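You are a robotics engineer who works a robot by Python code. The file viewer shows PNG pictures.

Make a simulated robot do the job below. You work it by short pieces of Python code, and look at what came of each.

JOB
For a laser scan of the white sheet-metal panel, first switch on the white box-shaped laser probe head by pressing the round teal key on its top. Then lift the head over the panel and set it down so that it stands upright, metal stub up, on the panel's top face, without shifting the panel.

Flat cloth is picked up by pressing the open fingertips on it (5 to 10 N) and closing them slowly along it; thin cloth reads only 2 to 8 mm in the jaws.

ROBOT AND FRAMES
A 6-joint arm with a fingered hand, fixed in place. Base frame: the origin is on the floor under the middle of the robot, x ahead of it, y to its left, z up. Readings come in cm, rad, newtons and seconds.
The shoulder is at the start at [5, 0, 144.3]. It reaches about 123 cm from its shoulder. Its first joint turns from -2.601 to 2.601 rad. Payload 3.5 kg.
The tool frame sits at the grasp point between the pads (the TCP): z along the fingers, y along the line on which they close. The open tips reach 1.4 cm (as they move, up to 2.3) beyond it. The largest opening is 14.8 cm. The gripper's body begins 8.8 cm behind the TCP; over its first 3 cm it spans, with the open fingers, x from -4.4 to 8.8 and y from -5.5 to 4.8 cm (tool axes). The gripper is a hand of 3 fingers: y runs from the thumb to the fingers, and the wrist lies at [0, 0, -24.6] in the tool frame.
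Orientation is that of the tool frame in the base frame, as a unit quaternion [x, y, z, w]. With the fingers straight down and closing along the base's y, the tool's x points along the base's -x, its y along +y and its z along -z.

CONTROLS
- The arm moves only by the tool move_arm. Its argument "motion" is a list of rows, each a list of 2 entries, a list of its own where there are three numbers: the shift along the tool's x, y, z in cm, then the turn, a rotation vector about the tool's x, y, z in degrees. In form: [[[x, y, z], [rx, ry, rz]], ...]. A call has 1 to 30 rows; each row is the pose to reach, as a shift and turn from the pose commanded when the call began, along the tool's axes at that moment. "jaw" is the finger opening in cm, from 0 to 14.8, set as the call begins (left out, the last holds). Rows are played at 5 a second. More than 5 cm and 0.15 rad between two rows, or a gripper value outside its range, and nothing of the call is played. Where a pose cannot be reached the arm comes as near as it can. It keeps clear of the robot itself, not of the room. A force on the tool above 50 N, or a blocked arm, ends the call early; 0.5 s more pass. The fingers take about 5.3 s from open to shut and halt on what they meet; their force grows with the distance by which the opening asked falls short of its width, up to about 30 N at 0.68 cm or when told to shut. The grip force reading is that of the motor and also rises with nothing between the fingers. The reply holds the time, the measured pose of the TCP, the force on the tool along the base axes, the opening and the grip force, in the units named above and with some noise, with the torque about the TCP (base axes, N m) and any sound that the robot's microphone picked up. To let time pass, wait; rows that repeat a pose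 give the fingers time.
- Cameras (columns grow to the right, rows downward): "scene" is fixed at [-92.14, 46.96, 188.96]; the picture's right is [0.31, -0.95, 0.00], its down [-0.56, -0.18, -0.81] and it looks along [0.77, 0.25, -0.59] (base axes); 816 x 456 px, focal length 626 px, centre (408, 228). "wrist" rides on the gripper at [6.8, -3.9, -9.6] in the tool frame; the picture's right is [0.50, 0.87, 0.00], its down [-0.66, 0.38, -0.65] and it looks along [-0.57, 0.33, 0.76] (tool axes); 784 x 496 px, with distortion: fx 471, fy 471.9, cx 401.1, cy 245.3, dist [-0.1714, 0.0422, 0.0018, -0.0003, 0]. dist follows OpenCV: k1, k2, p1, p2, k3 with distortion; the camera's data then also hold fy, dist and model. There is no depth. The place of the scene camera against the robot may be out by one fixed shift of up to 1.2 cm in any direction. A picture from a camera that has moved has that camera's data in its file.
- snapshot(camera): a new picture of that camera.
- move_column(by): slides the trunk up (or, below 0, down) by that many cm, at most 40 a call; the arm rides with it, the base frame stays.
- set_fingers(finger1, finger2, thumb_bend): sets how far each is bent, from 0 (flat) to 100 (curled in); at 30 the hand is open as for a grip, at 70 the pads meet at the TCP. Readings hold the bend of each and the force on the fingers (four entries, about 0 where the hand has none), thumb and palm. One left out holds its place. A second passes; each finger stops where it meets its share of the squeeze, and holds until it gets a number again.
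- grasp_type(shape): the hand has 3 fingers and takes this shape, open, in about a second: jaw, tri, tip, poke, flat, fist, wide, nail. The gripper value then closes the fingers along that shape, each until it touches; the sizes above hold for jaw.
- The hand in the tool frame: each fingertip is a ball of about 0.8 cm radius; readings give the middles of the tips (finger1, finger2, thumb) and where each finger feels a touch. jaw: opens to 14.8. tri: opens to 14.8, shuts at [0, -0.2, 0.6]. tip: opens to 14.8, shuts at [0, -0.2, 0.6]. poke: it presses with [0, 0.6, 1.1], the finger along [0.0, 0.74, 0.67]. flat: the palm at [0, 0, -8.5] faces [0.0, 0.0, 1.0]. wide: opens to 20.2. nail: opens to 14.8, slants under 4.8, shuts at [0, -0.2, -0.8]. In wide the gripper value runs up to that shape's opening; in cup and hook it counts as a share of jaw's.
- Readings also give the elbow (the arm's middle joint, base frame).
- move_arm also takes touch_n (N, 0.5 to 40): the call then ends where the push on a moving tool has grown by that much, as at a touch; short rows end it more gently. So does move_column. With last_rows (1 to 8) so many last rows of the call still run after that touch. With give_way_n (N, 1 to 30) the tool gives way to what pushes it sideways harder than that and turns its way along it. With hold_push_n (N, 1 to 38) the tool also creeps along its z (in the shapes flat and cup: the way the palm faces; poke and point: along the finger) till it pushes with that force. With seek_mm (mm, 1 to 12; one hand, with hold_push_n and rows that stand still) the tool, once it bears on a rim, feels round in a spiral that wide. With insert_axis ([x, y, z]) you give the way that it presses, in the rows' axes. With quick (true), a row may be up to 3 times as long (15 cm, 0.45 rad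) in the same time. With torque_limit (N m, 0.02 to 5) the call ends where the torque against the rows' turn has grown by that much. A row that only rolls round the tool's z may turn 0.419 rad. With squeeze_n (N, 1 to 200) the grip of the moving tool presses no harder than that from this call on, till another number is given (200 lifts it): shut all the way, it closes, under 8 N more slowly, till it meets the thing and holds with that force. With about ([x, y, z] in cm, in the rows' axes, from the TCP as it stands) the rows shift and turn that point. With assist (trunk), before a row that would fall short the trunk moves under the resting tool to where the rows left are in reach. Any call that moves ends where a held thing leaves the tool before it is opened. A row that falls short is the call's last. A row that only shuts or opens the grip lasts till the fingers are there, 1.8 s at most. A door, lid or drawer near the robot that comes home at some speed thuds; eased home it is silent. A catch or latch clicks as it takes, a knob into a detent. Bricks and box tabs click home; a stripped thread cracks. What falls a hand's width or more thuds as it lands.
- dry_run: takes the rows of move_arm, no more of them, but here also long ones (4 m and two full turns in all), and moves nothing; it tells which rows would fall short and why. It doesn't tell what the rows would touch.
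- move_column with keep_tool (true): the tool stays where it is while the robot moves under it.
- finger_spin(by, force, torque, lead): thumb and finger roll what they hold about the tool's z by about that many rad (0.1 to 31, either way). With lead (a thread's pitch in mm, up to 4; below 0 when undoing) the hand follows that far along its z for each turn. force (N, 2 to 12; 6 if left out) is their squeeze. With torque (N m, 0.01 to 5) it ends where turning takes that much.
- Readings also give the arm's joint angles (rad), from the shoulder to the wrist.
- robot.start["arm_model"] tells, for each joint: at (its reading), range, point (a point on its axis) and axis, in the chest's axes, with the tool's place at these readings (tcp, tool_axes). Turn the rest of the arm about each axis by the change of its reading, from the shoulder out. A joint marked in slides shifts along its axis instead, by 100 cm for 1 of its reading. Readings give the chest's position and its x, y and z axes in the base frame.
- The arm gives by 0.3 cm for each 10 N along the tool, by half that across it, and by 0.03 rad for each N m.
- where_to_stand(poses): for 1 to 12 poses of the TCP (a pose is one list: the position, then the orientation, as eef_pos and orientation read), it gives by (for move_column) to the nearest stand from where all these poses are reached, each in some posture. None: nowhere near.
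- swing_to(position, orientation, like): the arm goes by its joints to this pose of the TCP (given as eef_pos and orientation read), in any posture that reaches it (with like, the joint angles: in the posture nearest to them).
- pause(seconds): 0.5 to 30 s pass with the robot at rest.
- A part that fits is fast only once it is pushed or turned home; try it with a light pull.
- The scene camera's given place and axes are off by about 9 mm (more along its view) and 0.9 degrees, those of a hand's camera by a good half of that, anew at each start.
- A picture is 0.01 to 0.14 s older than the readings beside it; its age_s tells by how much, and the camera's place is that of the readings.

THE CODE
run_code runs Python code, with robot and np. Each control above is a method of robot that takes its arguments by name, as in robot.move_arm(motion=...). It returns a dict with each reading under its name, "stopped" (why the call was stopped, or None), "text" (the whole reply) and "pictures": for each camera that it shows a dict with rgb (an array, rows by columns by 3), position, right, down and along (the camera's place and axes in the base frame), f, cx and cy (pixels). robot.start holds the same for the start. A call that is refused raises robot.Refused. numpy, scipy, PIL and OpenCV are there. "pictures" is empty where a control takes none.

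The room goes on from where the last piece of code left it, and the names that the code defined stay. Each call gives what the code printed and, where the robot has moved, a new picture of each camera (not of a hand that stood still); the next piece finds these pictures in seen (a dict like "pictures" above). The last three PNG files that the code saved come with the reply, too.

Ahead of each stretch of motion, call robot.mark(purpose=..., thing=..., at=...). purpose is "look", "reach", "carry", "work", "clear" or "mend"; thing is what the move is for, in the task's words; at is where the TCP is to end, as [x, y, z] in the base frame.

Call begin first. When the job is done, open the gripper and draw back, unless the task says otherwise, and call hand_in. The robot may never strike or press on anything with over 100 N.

Request:
begin()

```text
The code runs in /workdir/runs/start0.
time: 0.0
eef_pos: [63.53, 25.63, 119.74]
orientation: [0.0, 1.0, 0.0, 0.0]
contact_force: [0.4, 0.2, -0.7]
moment: [-0.03, -0.01, 0.01]
gripper_width: 14.81
grasp_force: 0.0
shape: jaw
bend: [30.0, 30.0, 30.0]
finger forces: [0.0, 0.0, 0.1, 0.0, 0.1, 0.0]
fingertips: [[7.1, 4.15, 0.57], [-7.09, 4.02, 0.65], [0.05, -8.2, 0.57]]
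joint angles: [-0.414, 0.0, 0.099, 0.099, 0.0, -1.571, -1.157]
elbow: [54.17, 21.55, 144.29]
trunk travel left (down, up): [-95.8, 1.2]
chest position: [0.08, -0.02, 144.39]
chest axes: [[1.0, -0.0002, 0.0], [0.0002, 1.0, -0.0001], [0.0, 0.0001, 1.0]]
at 0 s; pictures: scene, wrist
```

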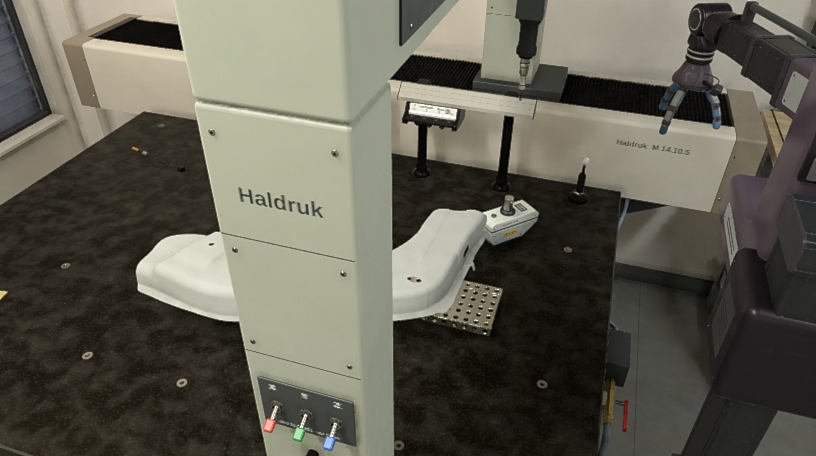

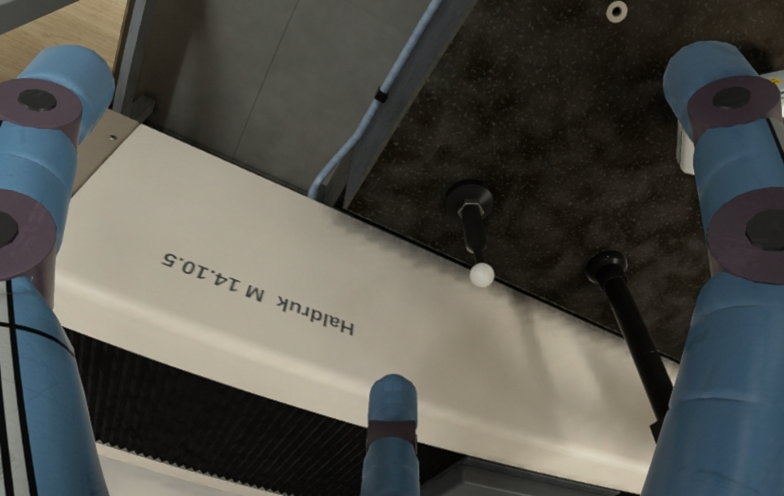

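```python
import json
from PIL import Image
s=robot.start
for k,v in s.items():
    if k not in('pictures','text'): print(k,v)
for c,p in s['pictures'].items():
    print(c,{k:v for k,v in p.items() if k!='rgb'})
im=Image.fromarray(s['pictures']['scene']['rgb'])
im.save('scene0.png')
im.crop((400,150,600,350)).resize((1200,1200),Image.BICUBIC).save('a.png')
im.resize((1632,912),Image.BICUBIC).save('b.png')
im.crop((470,180,550,260)).resize((1120,1120),Image.BICUBIC).save('c.png')
```

```text
stopped None
time 0.0
eef_pos [63.53, 25.63, 119.74]
orientation [0.0, 1.0, 0.0, 0.0]
contact_force [0.4, 0.2, -0.7]
moment [-0.03, -0.01, 0.01]
gripper_width 14.81
grasp_force 0.0
shape jaw
bend [30.0, 30.0, 30.0]
finger forces [0.0, 0.0, 0.1, 0.0, 0.1, 0.0]
fingertips [[7.1, 4.15, 0.57], [-7.09, 4.02, 0.65], [0.05, -8.2, 0.57]]
joint angles [-0.414, 0.0, 0.099, 0.099, 0.0, -1.571, -1.157]
elbow [54.17, 21.55, 144.29]
trunk travel left (down, up) [-95.8, 1.2]
chest position [0.08, -0.02, 144.39]
chest axes [[1.0, -0.0002, 0.0], [0.0002, 1.0, -0.0001], [0.0, 0.0001, 1.0]]
arm_model {'at': [-0.41294, 0.0, 0.09966, 0.09966, 0.0, -1.5708, -1.15768], 'range': [[-2.56563, 2.56563], [0.0, 0.0], [0.0, 0.27925], [0.0, 0.27925], [-2.86234, 2.86234], [-2.00713, 2.00713], [-3.00197, 3.00197]], 'point': [[5.0, -0.01, -10.99], [5.01, -0.01, 0.01], [43.44, 16.83, 0.01], [54.4, 21.63, 0.01], [54.4, 21.63, 0.01], [63.56, 25.64, 0.01], [63.56, 25.64, -6.49]], 'axis': [[0.0, 0.0001, -1.0], [0.0, 0.0, 0.0], [0.916, 0.4013, 0.0], [0.916, 0.4013, 0.0], [0.916, 0.4013, 0.0], [0.4013, -0.916, -0.0001], [0.0, 0.0, -1.0]], 'slides': [False, False, True, True, False, False, False], 'tcp': [63.55, 25.64, -24.56], 'tool_axes': [[-1.0, 0.0003, 0.0], [0.0003, 1.0, 0.0], [0.0, 0.0, -1.0]]}
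scene {'position': array([-92.14,  46.96, 188.96]), 'right': array([ 0.3125, -0.9499,  0.    ]), 'down': array([-0.5613, -0.1846, -0.8068]), 'along': array([ 0.7664,  0.2521, -0.5909]), 'f': 626.4, 'cx': 408.0, 'cy': 228.0, 'age_s': 0.039}
wrist {'position': array([ 56.78,  21.84, 129.32]), 'right': array([-5.001e-01,  8.660e-01,  6.000e-04]), 'down': array([0.6559, 0.3783, 0.6532]), 'along': array([ 0.5654,  0.327 , -0.7572]), 'f': 471.0, 'cx': 401.1, 'cy': 245.3, 'fy': 471.9, 'dist': array([-0.1714,  0.0422,  0.0018, -0.0003,  0.    ]), 'model': 'radial', 'age_s': 0.054}
at 0 s; pictures: a.png, b.png, c.png
```

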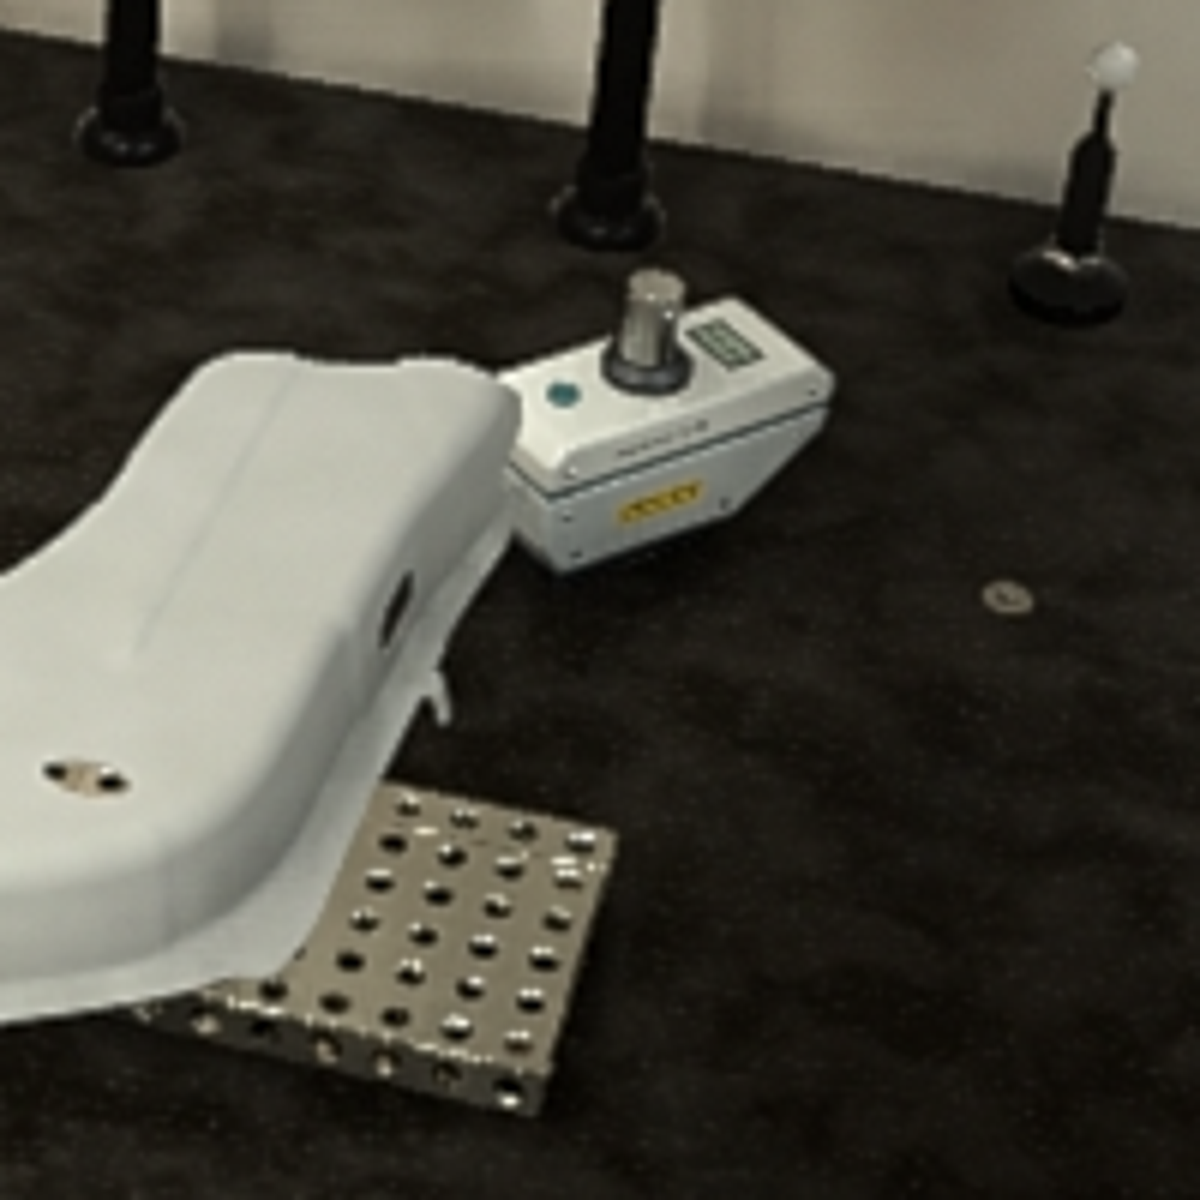

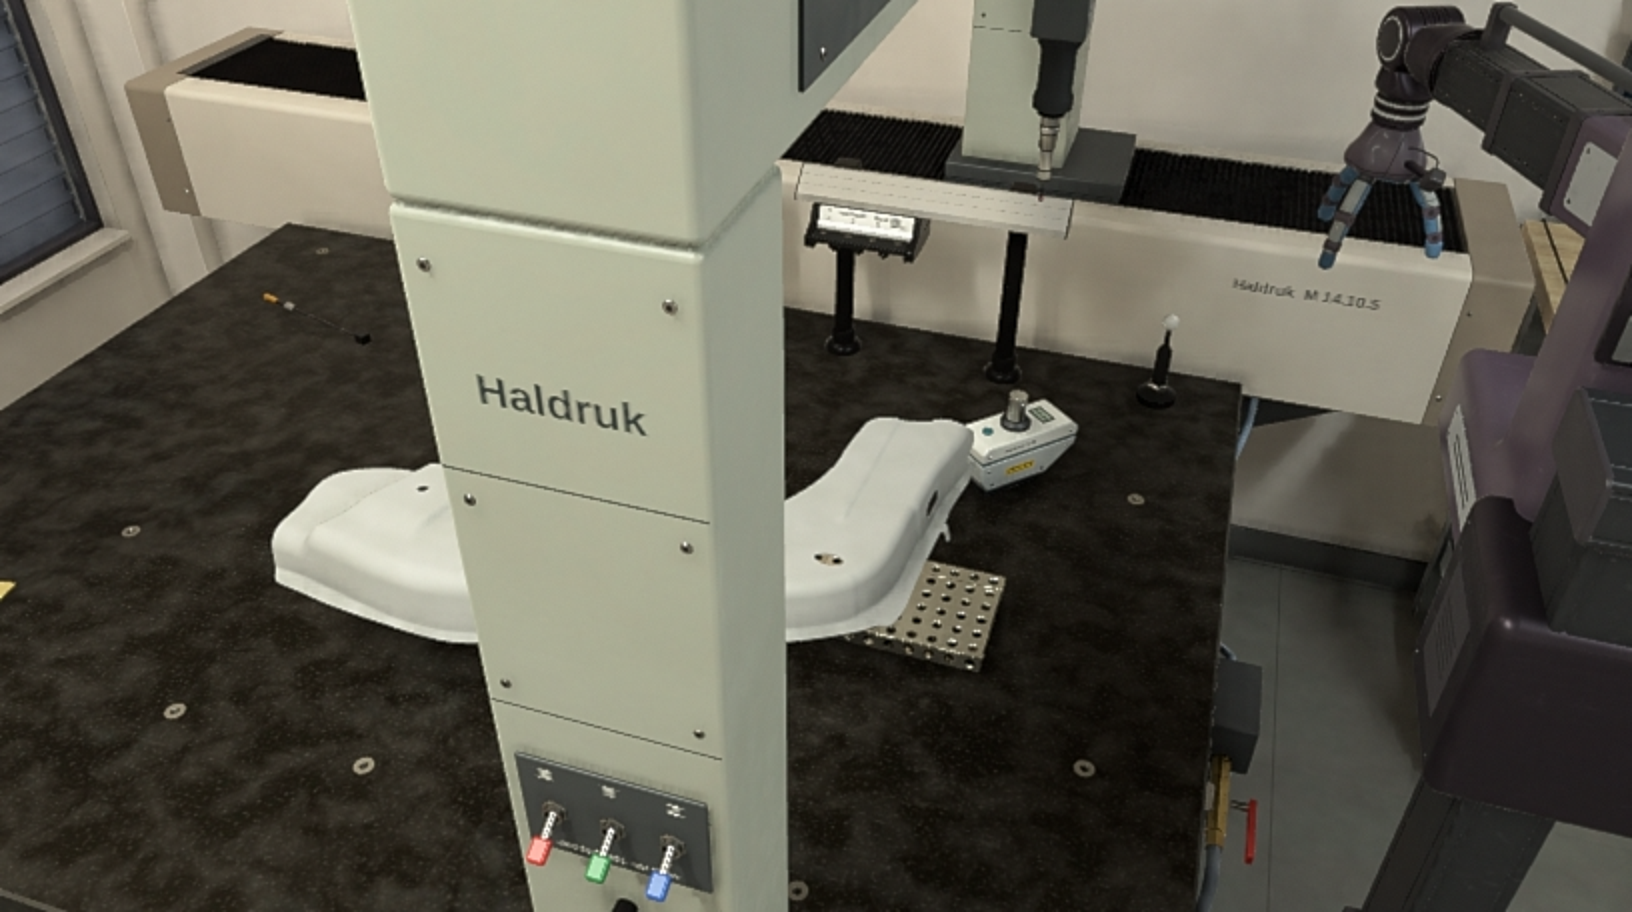

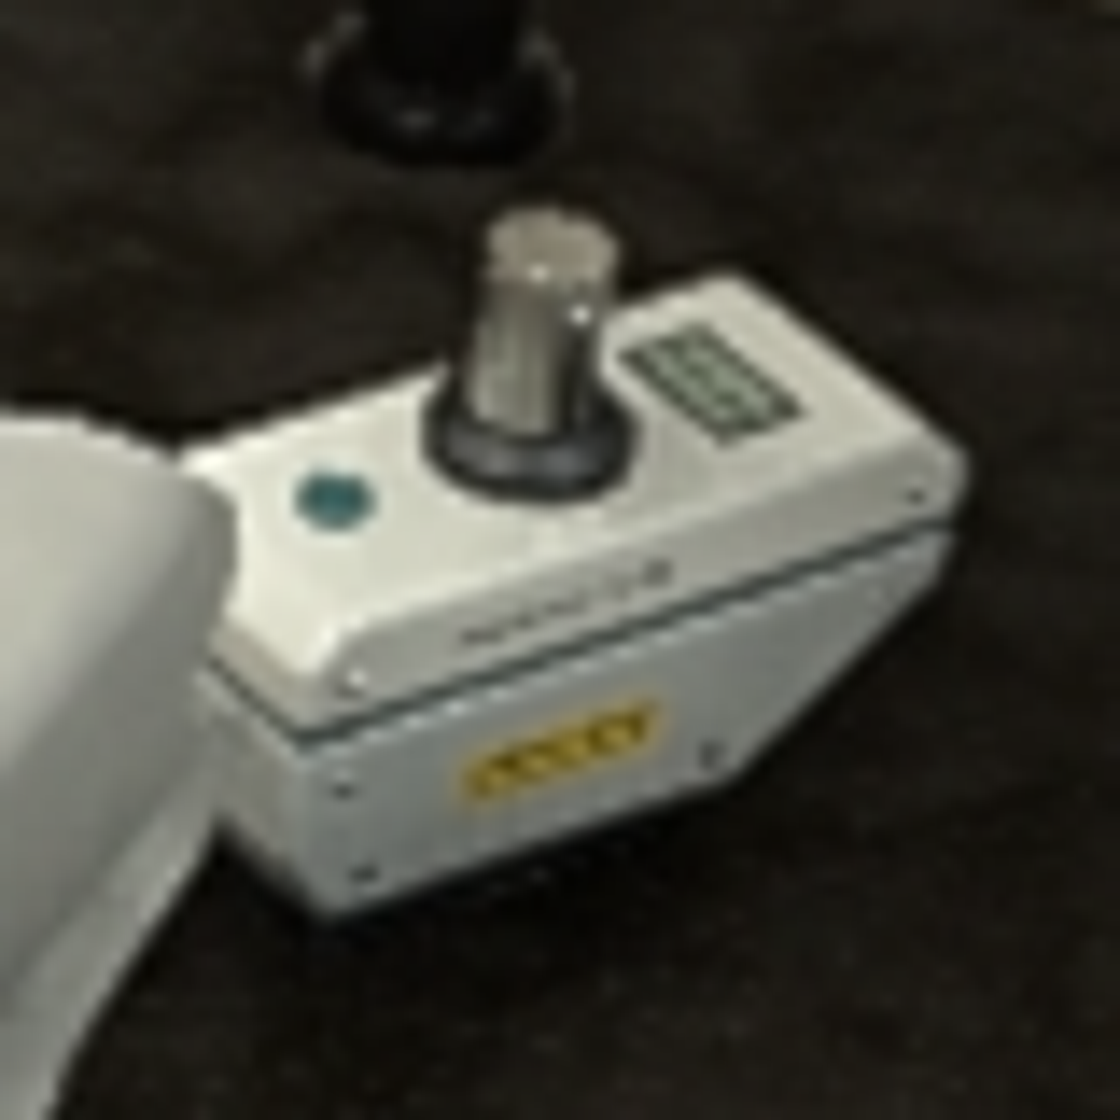

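```python
import cv2
from scipy.spatial.transform import Rotation as Rot
np.set_printoptions(precision=2,suppress=True)
def ray(p,u,v):
    if 'dist' in p:
        K=np.array([[p['f'],0,p['cx']],[0,p['fy'],p['cy']],[0,0,1]])
        x,y=cv2.undistortPointsIter(np.array([[[u,v]]],float),K,np.array(p['dist']),None,None,(3,100,1e-10))[0,0]
    else: x,y=(u-p['cx'])/p['f'],(v-p['cy'])/p['f']
    d=np.array(p['along'])+x*np.array(p['right'])+y*np.array(p['down'])
    return np.array(p['position'],float),d/np.linalg.norm(d)
def proj(p,P):
    d=np.array(P,float)-p['position'];z=d@p['along'];x=d@p['right']/z;y=d@p['down']/z
    if 'dist' in p:
        k1,k2,p1,p2,k3=p['dist'];r=x*x+y*y;a=1+k1*r+k2*r*r
        x,y=x*a+2*p1*x*y+p2*(r+2*x*x),y*a+p1*(r+2*y*y)+2*p2*x*y
    return np.array([p['cx']+p['f']*x,p['cy']+p.get('fy',p['f'])*y]).T
def tri(*obs):
    A=np.zeros((3,3));b=np.zeros(3);rs=[]
    for p,u,v in obs:
        o,d=ray(p,u,v);M=np.eye(3)-np.outer(d,d);A+=M;b+=M@o;rs.append((o,M))
    P=np.linalg.solve(A,b)
    return P,[round(float(np.linalg.norm(M@(P-o))),2) for o,M in rs]
def onz(p,u,v,z):
    o,d=ray(p,u,v);return o+d*(z-o[2])/d[2]
S0=s['pictures']['scene'];W0=s['pictures']['wrist']
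for n,a,b in [('ball',(585.7,161),(482,275)),('ballbase',(578,197),(469,200)),('post',(501,186),(606,266)),('insert',(568,249.5),(617,12)),('corner',(620,192),(345,209))]:
    print(n,tri((S0,*a),(W0,*b)))
Image.fromarray(W0['rgb']).resize((1568,992),Image.BICUBIC).save('a.png')
print([proj(S0,np.array(s['eef_pos'])+np.array(t)*[-1,1,-1]) for t in s['fingertips']])
im.crop((620,0,816,180)).resize((1176,1080),Image.BICUBIC).save('b.png')
im.crop((380,0,620,200)).resize((1200,1000),Image.BICUBIC).save('c.png')
```

```text
ball (array([83.55, 47.54, 92.26]), [0.2, 0.2])
ballbase (array([83.27, 47.55, 78.91]), [0.13, 0.13])
post (array([82.21, 72.34, 79.06]), [0.15, 0.15])
insert (array([55.06, 47.36, 78.73]), [0.18, 0.18])
corner (array([94.43, 34.69, 76.53]), [0.16, 0.16])
[array([668.69, 128.64]), array([668.79, 104.82]), array([721.82, 123.27])]
at 0 s; pictures: a.png, b.png, c.png
```

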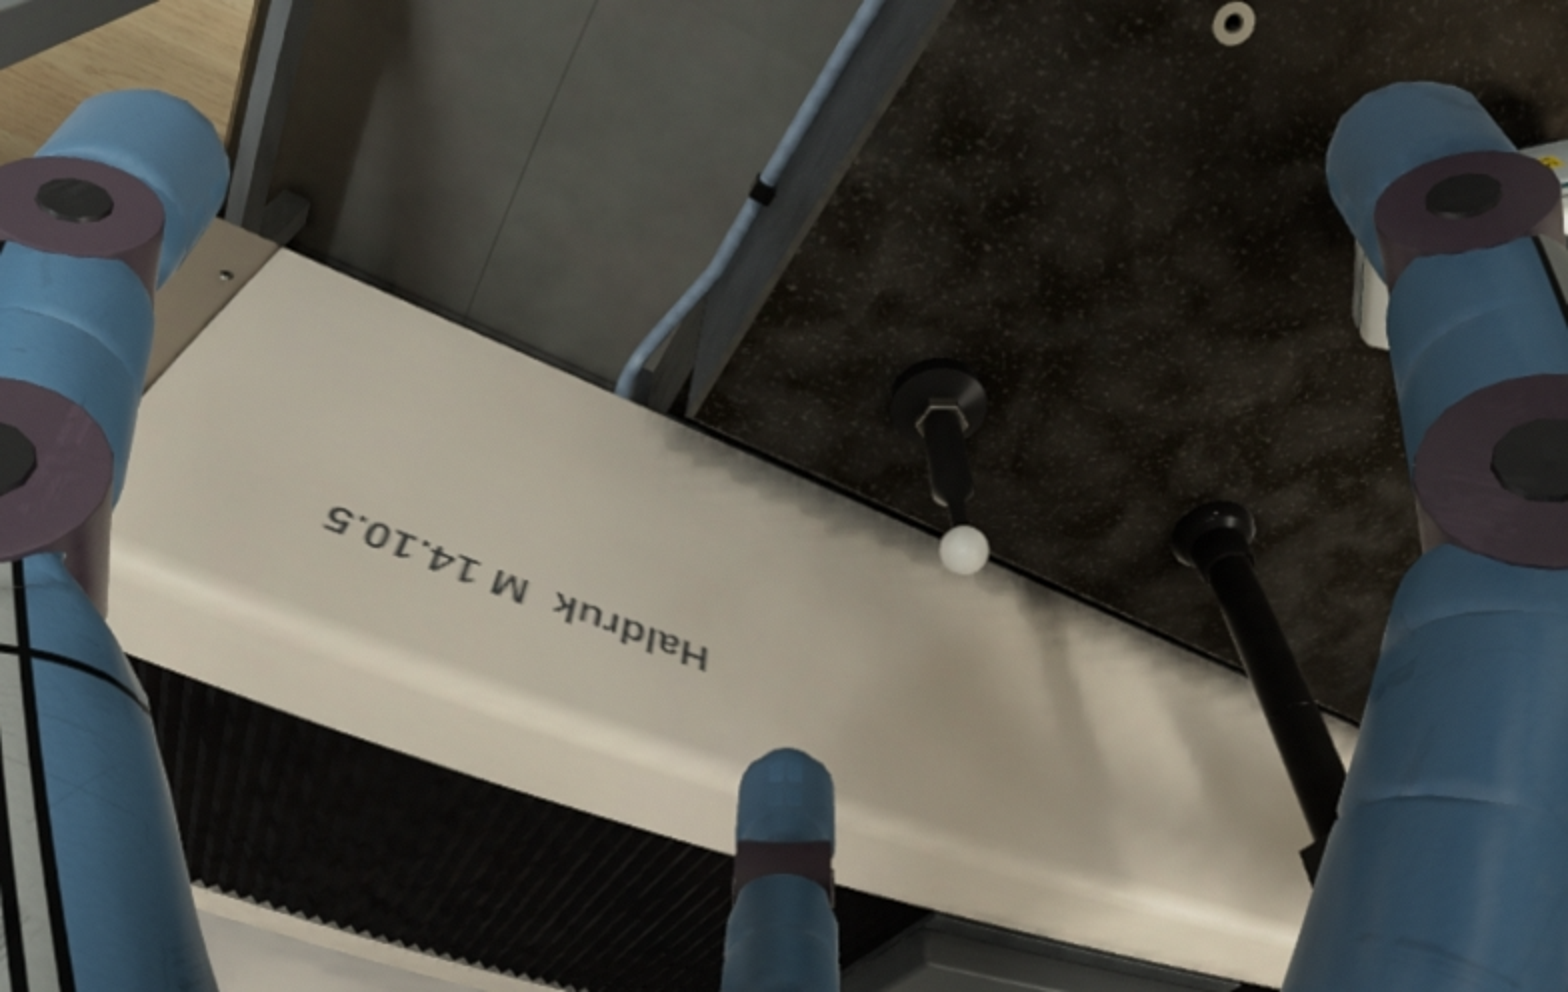

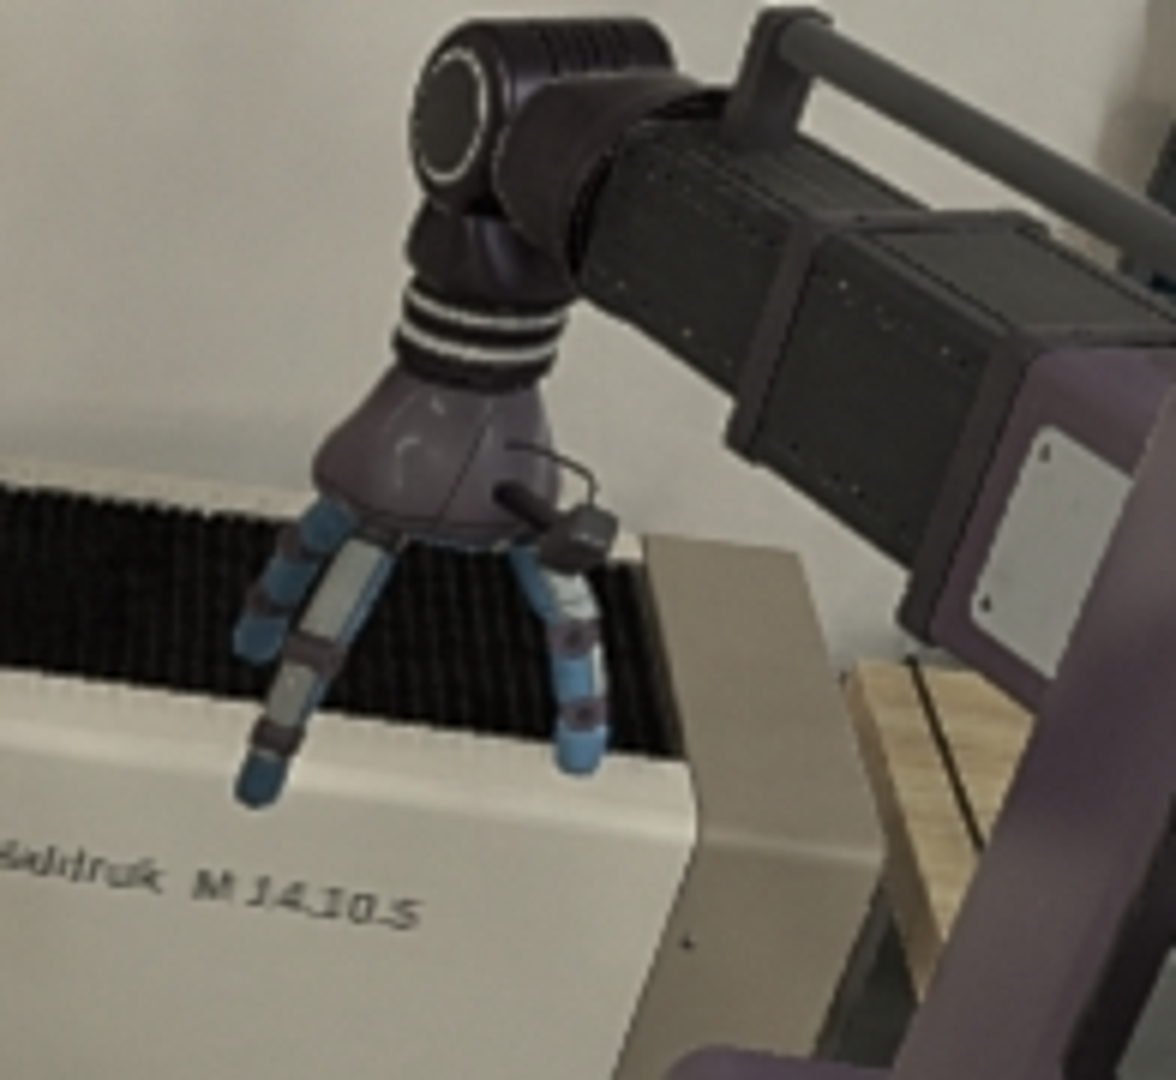

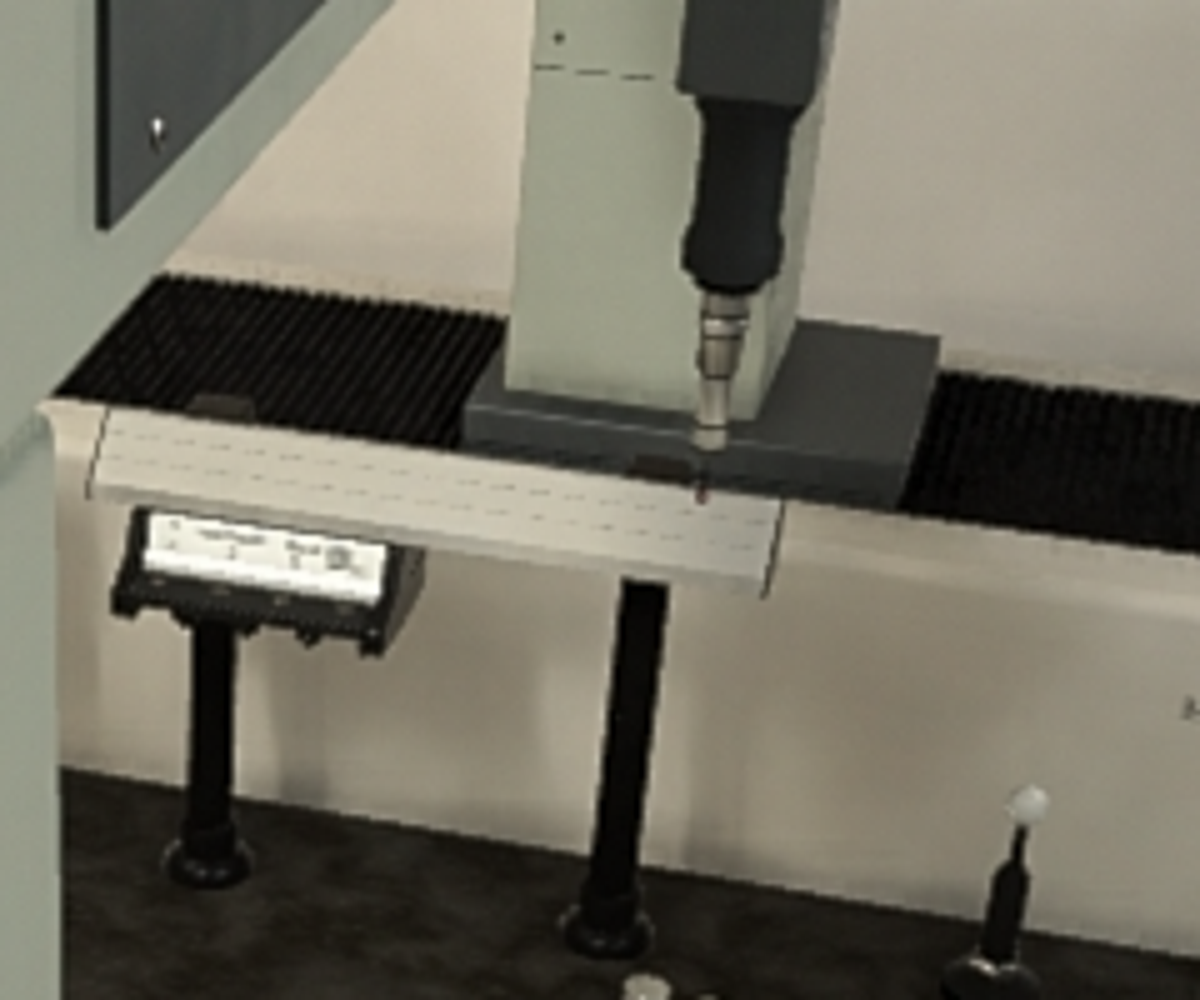

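```python
def adj(p,rv,dt=(0,0,0)):
    q=dict(p);R=Rot.from_rotvec(rv).as_matrix()
    for k in('right','down','along'):q[k]=R@p[k]
    q['position']=p['position']+np.array(dt);return q
from scipy.optimize import least_squares
tips=[np.array(s['eef_pos'])+np.array(t)*[-1,1,-1] for t in s['fingertips']]
tp=[(663.0,130.5),(662.5,107),(716.5,125.2)]
r=least_squares(lambda x:np.r_[np.concatenate([proj(adj(S0,x[:3],x[3:]),P)-u for P,u in zip(tips,tp)])/0.7,x[:3]/0.009,x[3:]/0.6],np.zeros(6))
print(r.x*[57,57,57,1,1,1],r.fun);S1=adj(S0,r.x[:3],r.x[3:])
for n,a,b in [('ball',(585.3,160.5),(482,275)),('ballbase',(578,197),(469,200)),('post',(501,186),(606,266)),('insert',(567.5,249),(616.5,11.5))]:
    print(n,tri((S1,*a),(W0,*b)))
c=lambda x,y:(470+x/14-.5,180+y/14-.5)
for zt in (78,):
    print('bottom',onz(S1,*c(325,920),zt),onz(S1,*c(735,785),zt),onz(S1,*c(215,825),zt))
    for h in (7,8,9):
        print(h,[onz(S1,*c(*u),zt+h) for u in [(335,500),(530,440),(345,630),(955,440),(730,272),(185,455)]])
    print('plate',[onz(S1,*u,zt) for u in [(489.5,335),(423,319)]])
for z in (88,92,96,100):
    print('panel',z,[onz(S1,*u,z) for u in [(437,209),(483,213),(414,279),(450,255),(165,238),(211,244)]])
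o,d=ray(S1,520,99)
for x in range(-20,100,10):print('stylus',o+d*(x-o[0])/d[0])
for n,u in [('farcol',(481,77)),('farcol',(531,83))]:
    o,d=ray(S1,*u);print(n,[o+d*(x-o[0])/d[0] for x in (95,100)])
for n,u in [('nearcol',(196,100)),('nearcol',(350,123)),('nearcol far',(390,82))]:
    o,d=ray(S1,*u);print(n,[o+d*(x-o[0])/d[0] for x in (-40,-30,-20)])
```

```text
[-0.05 -0.22 -0.37  0.13 -0.14  0.  ] [ 0.11  0.17  0.9  -0.2  -0.88 -0.01 -0.09 -0.42 -0.72  0.21 -0.23  0.  ]
ball (array([82.29, 46.33, 94.02]), [0.18, 0.18])
ballbase (array([82.14, 46.36, 80.79]), [0.09, 0.09])
post (array([81.43, 70.78, 80.62]), [0.14, 0.14])
insert (array([55.05, 46.49, 79.95]), [0.01, 0.01])
bottom [52.8  67.36 78.  ] [60.09 60.05 78.  ] [55.31 70.22 78.  ]
7 [array([57.8 , 68.75, 85.  ]), array([61.23, 65.31, 85.  ]), array([53.3 , 67.63, 85.  ]), array([63.98, 56.84, 85.  ]), array([68.9 , 62.39, 85.  ]), array([58.45, 72.07, 85.  ])]
8 [array([56.36, 68.54, 86.  ]), array([59.75, 65.13, 86.  ]), array([51.91, 67.43, 86.  ]), array([62.48, 56.74, 86.  ]), array([67.35, 62.24, 86.  ]), array([57.  , 71.83, 86.  ])]
9 [array([54.92, 68.33, 87.  ]), array([58.28, 64.95, 87.  ]), array([50.51, 67.23, 87.  ]), array([60.98, 56.64, 87.  ]), array([65.8 , 62.09, 87.  ]), array([55.56, 71.58, 87.  ])]
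plate [array([17.18, 60.85, 78.  ]), array([17.48, 77.88, 78.  ])]
panel 88 [array([51.55, 84.1 , 88.  ]), array([53.64, 71.16, 88.  ]), array([20.31, 81.21, 88.  ]), array([32.24, 75.19, 88.  ]), array([ 15.76, 149.66,  88.  ]), array([ 17.25, 136.51,  88.  ])]
panel 92 [array([45.86, 82.63, 92.  ]), array([47.87, 70.19, 92.  ]), array([15.86, 79.85, 92.  ]), array([27.32, 74.06, 92.  ]), array([ 11.49, 145.58,  92.  ]), array([ 12.92, 132.95,  92.  ])]
panel 96 [array([40.18, 81.15, 96.  ]), array([42.1 , 69.23, 96.  ]), array([11.41, 78.48, 96.  ]), array([22.4 , 72.94, 96.  ]), array([  7.22, 141.51,  96.  ]), array([  8.6, 129.4,  96. ])]
panel 100 [array([ 34.49,  79.67, 100.  ]), array([ 36.33,  68.26, 100.  ]), array([  6.96,  77.12, 100.  ]), array([ 17.48,  71.82, 100.  ]), array([  2.95, 137.43, 100.  ]), array([  4.27, 125.85, 100.  ])]
stylus [-20.    55.54 156.69]
stylus [-10.    56.75 152.21]
stylus [  0.    57.96 147.73]
stylus [ 10.    59.18 143.25]
stylus [ 20.    60.39 138.77]
stylus [ 30.    61.6  134.29]
stylus [ 40.    62.81 129.81]
stylus [ 50.    64.02 125.33]
stylus [ 60.    65.23 120.85]
stylus [ 70.    66.44 116.37]
stylus [ 80.    67.65 111.89]
stylus [ 90.    68.87 107.4 ]
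farcol [array([ 95.  ,  82.51, 110.84]), array([100.  ,  83.46, 108.75])]
farcol [array([ 95.  ,  66.65, 110.91]), array([100.  ,  67.18, 108.83])]
nearcol [array([-40.  ,  87.18, 160.75]), array([-30.  ,  94.94, 155.32]), array([-20. , 102.7, 149.9])]
nearcol [array([-40.  ,  69.55, 160.78]), array([-30.  ,  73.93, 155.36]), array([-20.  ,  78.3 , 149.94])]
nearcol far [array([-40.  ,  65.27, 165.65]), array([-30.  ,  68.82, 161.17]), array([-20.  ,  72.37, 156.68])]
at 0 s; pictures: none, as the robot has not moved
```

```python
robot.mark(purpose="reach",thing="round teal key on the laser probe head",at=[55.5,68.4,92])
r=robot.grasp_type(shape="poke");print(r['text'])
```

```text
time: 1.6
eef_pos: [63.53, 25.64, 119.74]
orientation: [0.0, 1.0, 0.0, 0.0]
contact_force: [0.3, -0.3, -0.7]
moment: [0.02, 0.02, -0.02]
gripper_width: 0.0
grasp_force: 0.0
shape: poke
bend: [78.0, 78.0, 93.0]
finger forces: [0.0, 0.1, 0.0, 0.0, 0.1, 0.0]
fingertips: [[1.34, 0.79, -3.03], [-1.47, 0.95, -3.01], [0.06, 0.44, 0.55]]
joint angles: [-0.414, 0.0, 0.099, 0.099, 0.0, -1.571, -1.157]
elbow: [54.17, 21.55, 144.29]
trunk travel left (down, up): [-95.8, 1.2]
chest position: [0.09, -0.02, 144.39]
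chest axes: [[1.0, 0.0, 0.0], [0.0, 1.0, -0.0001], [0.0, 0.0001, 1.0]]
at 2 s; pictures: scene, wrist
```

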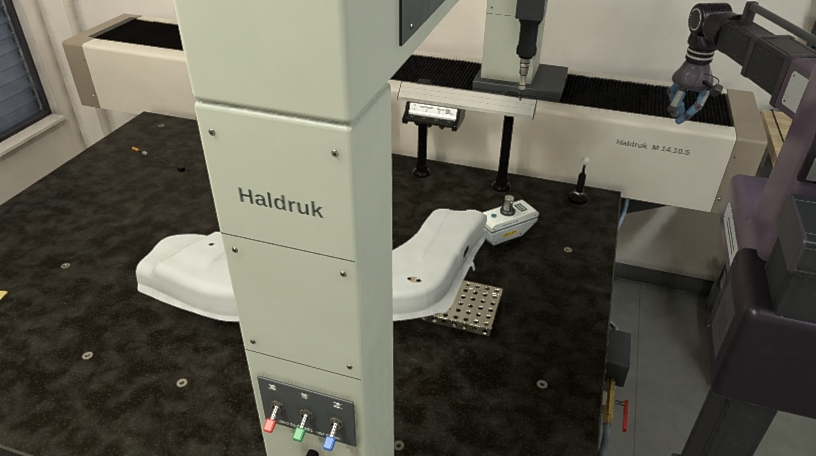

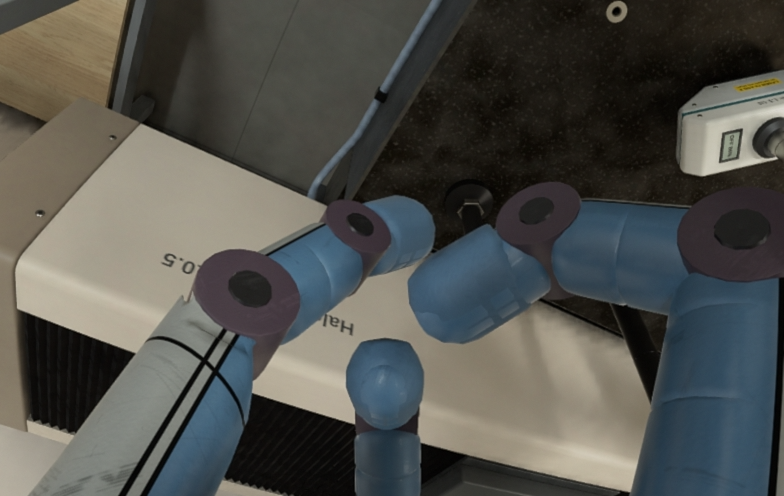

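```python
W1=seen['wrist']
Image.fromarray(W1['rgb']).crop((664,60,784,190)).resize((960,1040),Image.BICUBIC).save('a.png')
print('disp',tri((S1,*c(712,382)),(W1,731,146)),'label',tri((S1,*c(560,752)),(W1,757,86)))
from scipy.spatial.transform import Slerp
def ori(az_y,tilt=0,taz=0):
    R=Rot.from_euler('z',az_y-90,degrees=True)*Rot.from_quat([0,1,0,0])
    a=np.radians(taz);ax=np.array([np.sin(a),-np.cos(a),0])
    return Rot.from_rotvec(ax*np.radians(tilt))*R
cmd=[np.array([63.53,25.64,119.74]),Rot.from_quat([0,1,0,0])]
def rows_of(poses):
    p0,R0=cmd
    return [[list(map(float,R0.inv().apply(p-p0))),list(map(float,np.degrees((R0.inv()*R).as_rotvec())))] for p,R in poses]
def line(p0,R0,p1,R1,n,ease=True):
    sl=Slerp([0,1],Rot.concatenate([R0,R1]));out=[]
    for i in range(1,n+1):
        t=i/n
        if ease:t=0.5*t+0.5*(3*t*t-2*t**3)
        t=min(t,1)
        out.append((np.array(p0)+(np.array(p1)-np.array(p0))*t,sl(t)))
    return out
RL=ori(162,32,102);print(RL.as_matrix())
PL=np.array([62.5,28,143.5])+RL.apply([0,0,24.6]);print(PL)
for P,R in [(PL,RL),(np.array([55.5,68.4,95]),ori(215)),(np.array([58,65,85]),ori(220)),(np.array([58,65,85]),ori(226)),(np.array([25,78,100]),ori(245))]:
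    print(robot.dry_run(motion=rows_of([(P,R)]))['text'])
```

```text
disp (array([57.81, 61.45, 89.58]), [0.1, 0.1]) label (array([51.5 , 62.91, 84.4 ]), [0.13, 0.13])
[[-0.34 -0.94 -0.11]
 [-0.82  0.23  0.52]
 [-0.46  0.26 -0.85]]
[ 59.79  40.75 122.64]
would fall short: row 1 (row 1: the arm can't take that pose from this posture; short by 15.1 cm and 1.292 rad; no clear posture reaches the last pose from here; it does with the tool turned by [-0.087, -0.209, -0.122] rad about the base axes; with assist the robot looks for a place from which the rows are in reach)
fingertips at the last pose, as now bent (base frame): [[58.9, 38.2, 124.7], [59.8, 40.7, 126.1], [59.3, 41.1, 122.3]]
would fall short: row 1 (row 1: the arm can't take that pose from this posture; short by 49.8 cm and 2.182 rad; no clear posture reaches the last pose from here; with assist the robot looks for a place from which the rows are in reach)
fingertips at the last pose, as now bent (base frame): [[55.7, 66.8, 98.0], [53.9, 69.1, 98.0], [55.1, 68.1, 94.5]]
would fall short: row 1 (row 1: the arm can't take that pose from this posture; short by 52.7 cm and 2.269 rad; no clear posture reaches the last pose from here; with assist the robot looks for a place from which the rows are in reach)
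fingertips at the last pose, as now bent (base frame): [[58.3, 63.4, 88.0], [56.4, 65.6, 88.0], [57.6, 64.7, 84.5]]
would fall short: row 1 (row 1: the arm can't take that pose from this posture; short by 52.7 cm and 2.374 rad; no clear posture reaches the last pose from here; with assist the robot looks for a place from which the rows are in reach)
fingertips at the last pose, as now bent (base frame): [[58.5, 63.5, 88.0], [56.3, 65.4, 88.0], [57.7, 64.7, 84.5]]
would fall short: row 1 (row 1: the arm can't take that pose from this posture; short by 67.5 cm and 2.688 rad; no clear posture reaches the last pose from here; with assist the robot looks for a place from which the rows are in reach)
fingertips at the last pose, as now bent (base frame): [[26.0, 76.7, 103.0], [23.3, 77.8, 103.0], [24.8, 77.6, 99.5]]
at 2 s; pictures: scene, wrist, a.png
```

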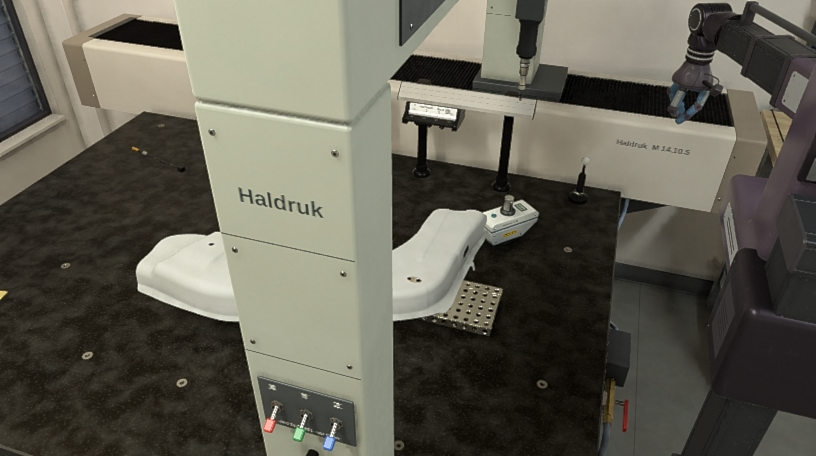

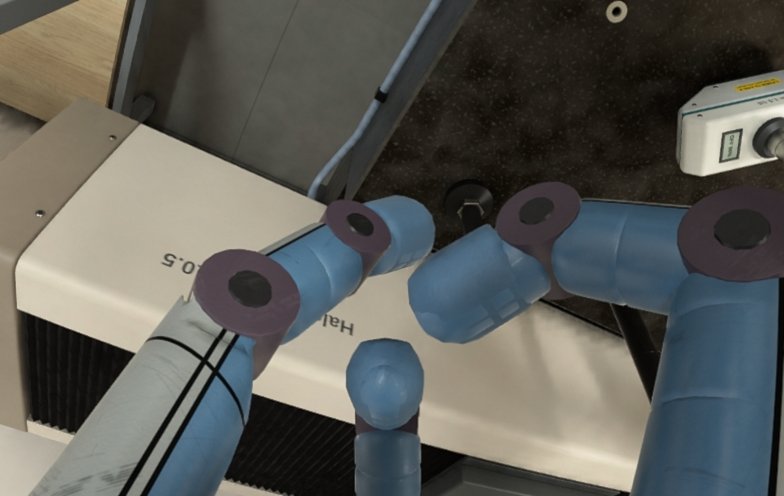

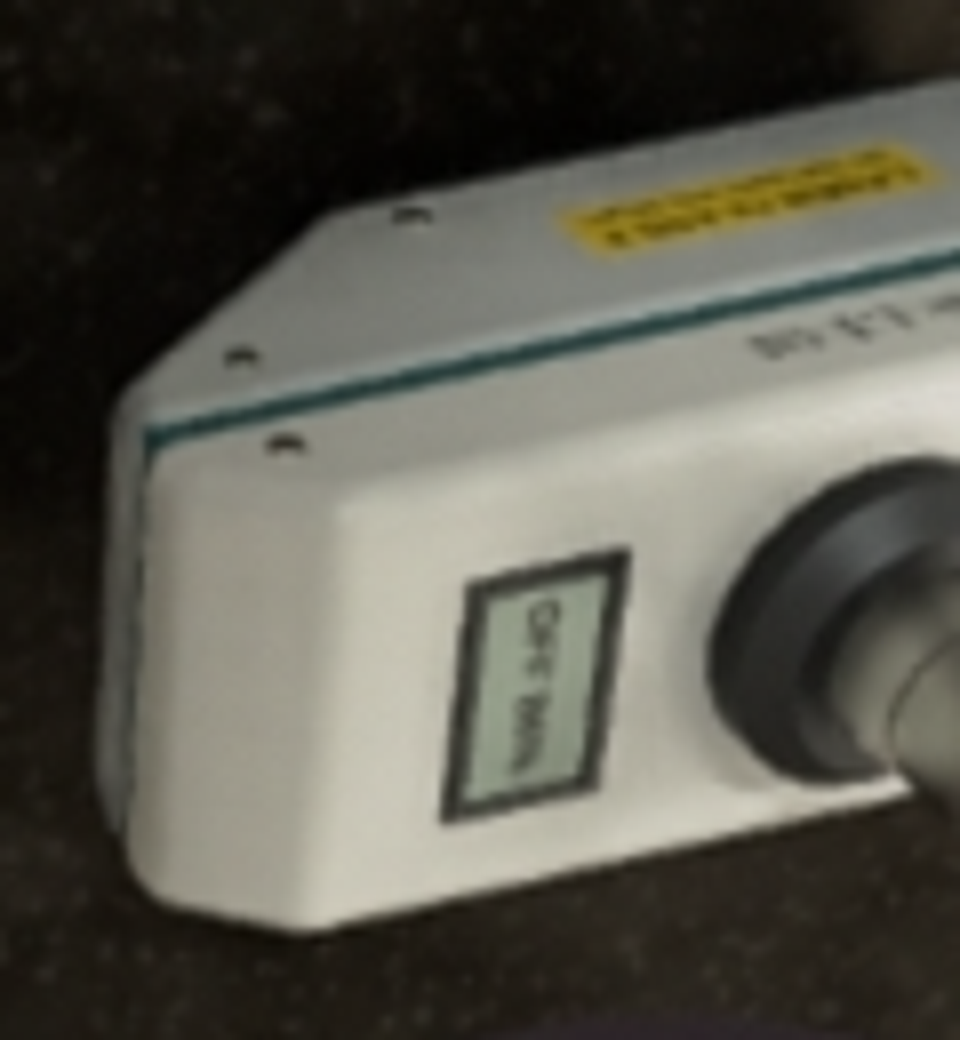

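```python
P0=cmd[0];R0=cmd[1]
def dr(poses,n=''):
    t=robot.dry_run(motion=rows_of(poses))['text'].split('\nfingertips')[0];print(n,':',t[:400])
for dz in (-0.5,-2,-5,-10,-20,-30): dr([(P0+[0,0,dz],R0)],f'dz{dz}')
dr(line(P0,R0,P0+[0,0,-25],R0,10),'dz25 rows')
dr([(P0+[0,10,0],R0)],'dy10')
dr([(P0,ori(160))],'yaw70')
dr(line(P0,R0,PL,RL,14),'look rows')
dr(line(P0,R0,[52.5,68,96],ori(215),24),'key rows')
print(robot.where_to_stand(poses=[list(PL)+list(RL.as_quat())]))
print(robot.where_to_stand(poses=[[52.5,68,96]+list(ori(215).as_quat())]))
```

```text
dz-0.5 : would fall short: row 1 (row 1: the arm can't take that pose from this posture; short by 0.5 cm and 0.0 rad; no clear posture reaches the last pose from here; with assist the robot looks for a place from which the rows are in reach)
dz-2 : would fall short: row 1 (row 1: the arm can't take that pose from this posture; short by 2.0 cm and 0.0 rad; no clear posture reaches the last pose from here; with assist the robot looks for a place from which the rows are in reach)
dz-5 : would fall short: row 1 (row 1: the arm can't take that pose from this posture; short by 4.9 cm and 0.0 rad; the last pose is in reach with the trunk moved by -5.0 cm; with assist the robot looks for a place from which the rows are in reach)
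dz-10 : would fall short: row 1 (row 1: the arm can't take that pose from this posture; short by 9.9 cm and 0.0 rad; the last pose is in reach with the trunk moved by -10.0 cm; with assist the robot looks for a place from which the rows are in reach)
dz-20 : would fall short: row 1 (row 1: the arm can't take that pose from this posture; short by 19.9 cm and 0.0 rad; the last pose is in reach with the trunk moved by -20.0 cm; with assist the robot looks for a place from which the rows are in reach)
dz-30 : would fall short: row 1 (row 1: the arm can't take that pose from this posture; short by 29.9 cm and 0.0 rad; the last pose is in reach with the trunk moved by -30.0 cm; with assist the robot looks for a place from which the rows are in reach)
dz25 rows : would fall short: row 1, 2, 3, 4, 5, 6, 7, 8, 9, 10 (row 1: the arm can't take that pose from this posture; short by 1.6 cm and 0.0 rad; the last pose is in reach with the trunk moved by -25.0 cm; with assist the robot looks for a place from which the rows are in reach)
dy10 : every row is in reach
yaw70 : every row is in reach
look rows : would fall short: row 2, 3, 4, 5, 6, 7, 11, 12, 13, 14 (row 2: the arm can't take that pose from this posture; short by 0.5 cm and 0.035 rad; no clear posture reaches the last pose from here; it does with the tool turned by [-0.087, -0.209, -0.122] rad about the base axes; with assist the robot looks for a place from which the rows are in reach)
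key rows : would fall short: row 1, 2, 3, 4, 5, 6, 7, 8, 9, 10, 11, 12, 13, 14, 15, 16, 17, 18, 19, 20, 21, 22, 23, 24 (row 1: the arm can't take that pose from this posture; short by 0.9 cm and 0.035 rad; no clear posture reaches the last pose from here; with assist the robot looks for a place from which the rows are in reach)
{'stopped': None, 'text': 'by: None', 'by': None, 'pictures': {}}
{'stopped': None, 'text': 'by: None', 'by': None, 'pictures': {}}
at 2 s; pictures: scene, wrist
```

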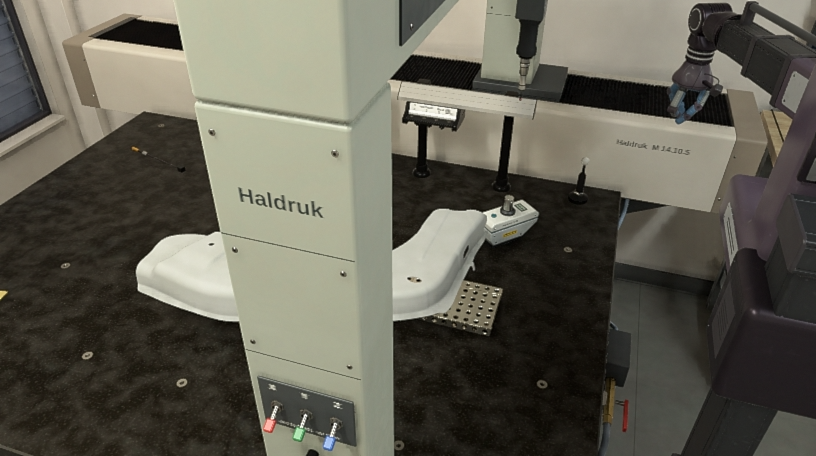

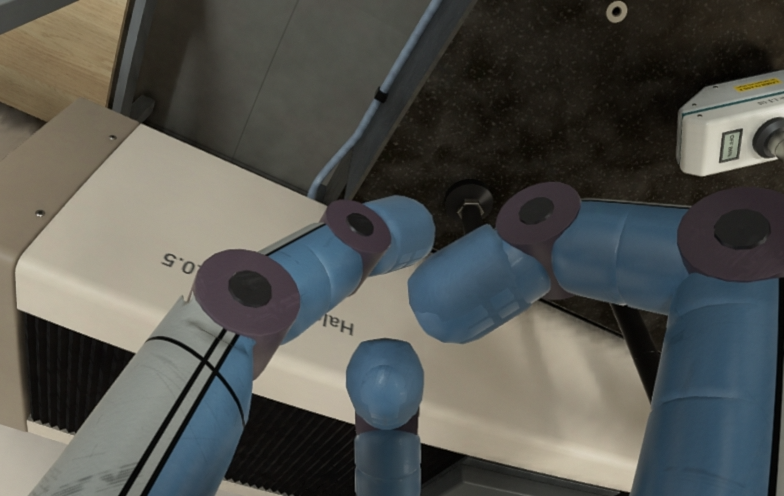

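```python
LW=24.57
def wline(w1,R1,n):
    p0,R0=cmd;w0=p0-R0.apply([0,0,LW])
    return [(w+R.apply([0,0,LW]),R) for w,R in line(w0,R0,[w1[0],w1[1],w0[2]],R1,n)]
dr(wline([61,29],ori(165,32,105),14),'look')
for az in (45,180,200,215,220,223,226): dr(wline([54,64],ori(az),24),f'az{az}')
for az in (70,230,245): dr(wline([25,78],ori(az),28),f'panel az{az}')
for u in [(335,500),(530,440),(345,630),(955,440),(730,272),(185,455)]:print(onz(S1,*c(*u),89.5))
w=lambda x,y:(664+x/8-.5,60+y/8-.5)
a,b=onz(W1,*w(150,442),87),onz(W1,*w(955,260),87);print(a,b,np.degrees(np.arctan2(*(b-a)[1::-1])))
a,b=onz(S1,*c(945,532),87),onz(S1,*c(305,742),87);print(a,b,np.degrees(np.arctan2(*(b-a)[1::-1])))
print(onz(W1,*w(340,490),89.5),onz(W1,*w(305,935),89.5))
# predicted hand-camera view
Rt=Rot.from_quat(s['orientation']);pt=np.array(s['eef_pos'])
def camat(P,R):
    q=dict(W0);D=R*Rt.inv()
    for k in('right','down','along'):q[k]=D.apply(W0[k])
    q['position']=P+D.apply(W0['position']-pt);return q
o,d=ray(S1,520,99)
for wr,R in [([61,29],ori(165,32,105)),([60,27],ori(160,30,100))]:
    q=camat(*wline(wr,R,14)[-1]);print(q['position'])
    print([proj(q,o+d*(x-o[0])/d[0]) for x in (20,30,40,50,60)],proj(q,[52,68,89.5]),proj(q,[30,76,94]))
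```

```text
look : every row is in reach
az45 : every row is in reach
az180 : every row is in reach
az200 : every row is in reach
az215 : every row is in reach
az220 : every row is in reach
az223 : every row is in reach
az226 : every row is in reach
panel az70 : every row is in reach
panel az230 : every row is in reach
panel az245 : every row is in reach
[51.31 67.8  89.5 ]
[54.6  64.51 89.5 ]
[47.01 66.73 89.5 ]
[57.23 56.4  89.5 ]
[61.93 61.71 89.5 ]
[51.94 70.98 89.5 ]
[58.73 56.21 87.  ] [50.48 63.81 87.  ] 137.33552391373098
[57.62 56.35 87.  ] [46.56 67.22 87.  ] 135.487561929631
[57.61 56.85 89.5 ] [62.11 61.89 89.5 ]
[ 60.55  30.31 127.5 ]
[array([766.88, 508.88]), array([666.78, 466.93]), array([551.36, 417.76]), array([420.83, 359.31]), array([285.53, 295.35])] [386.8  12.7] [536.54 117.82]
[ 59.77  27.76 127.46]
[array([800.01, 527.4 ]), array([689.94, 482.09]), array([571.79, 433.69]), array([443.77, 378.38]), array([315.92, 319.84])] [406.7  46.1] [558.36 137.94]
at 2 s; pictures: scene, wrist
```

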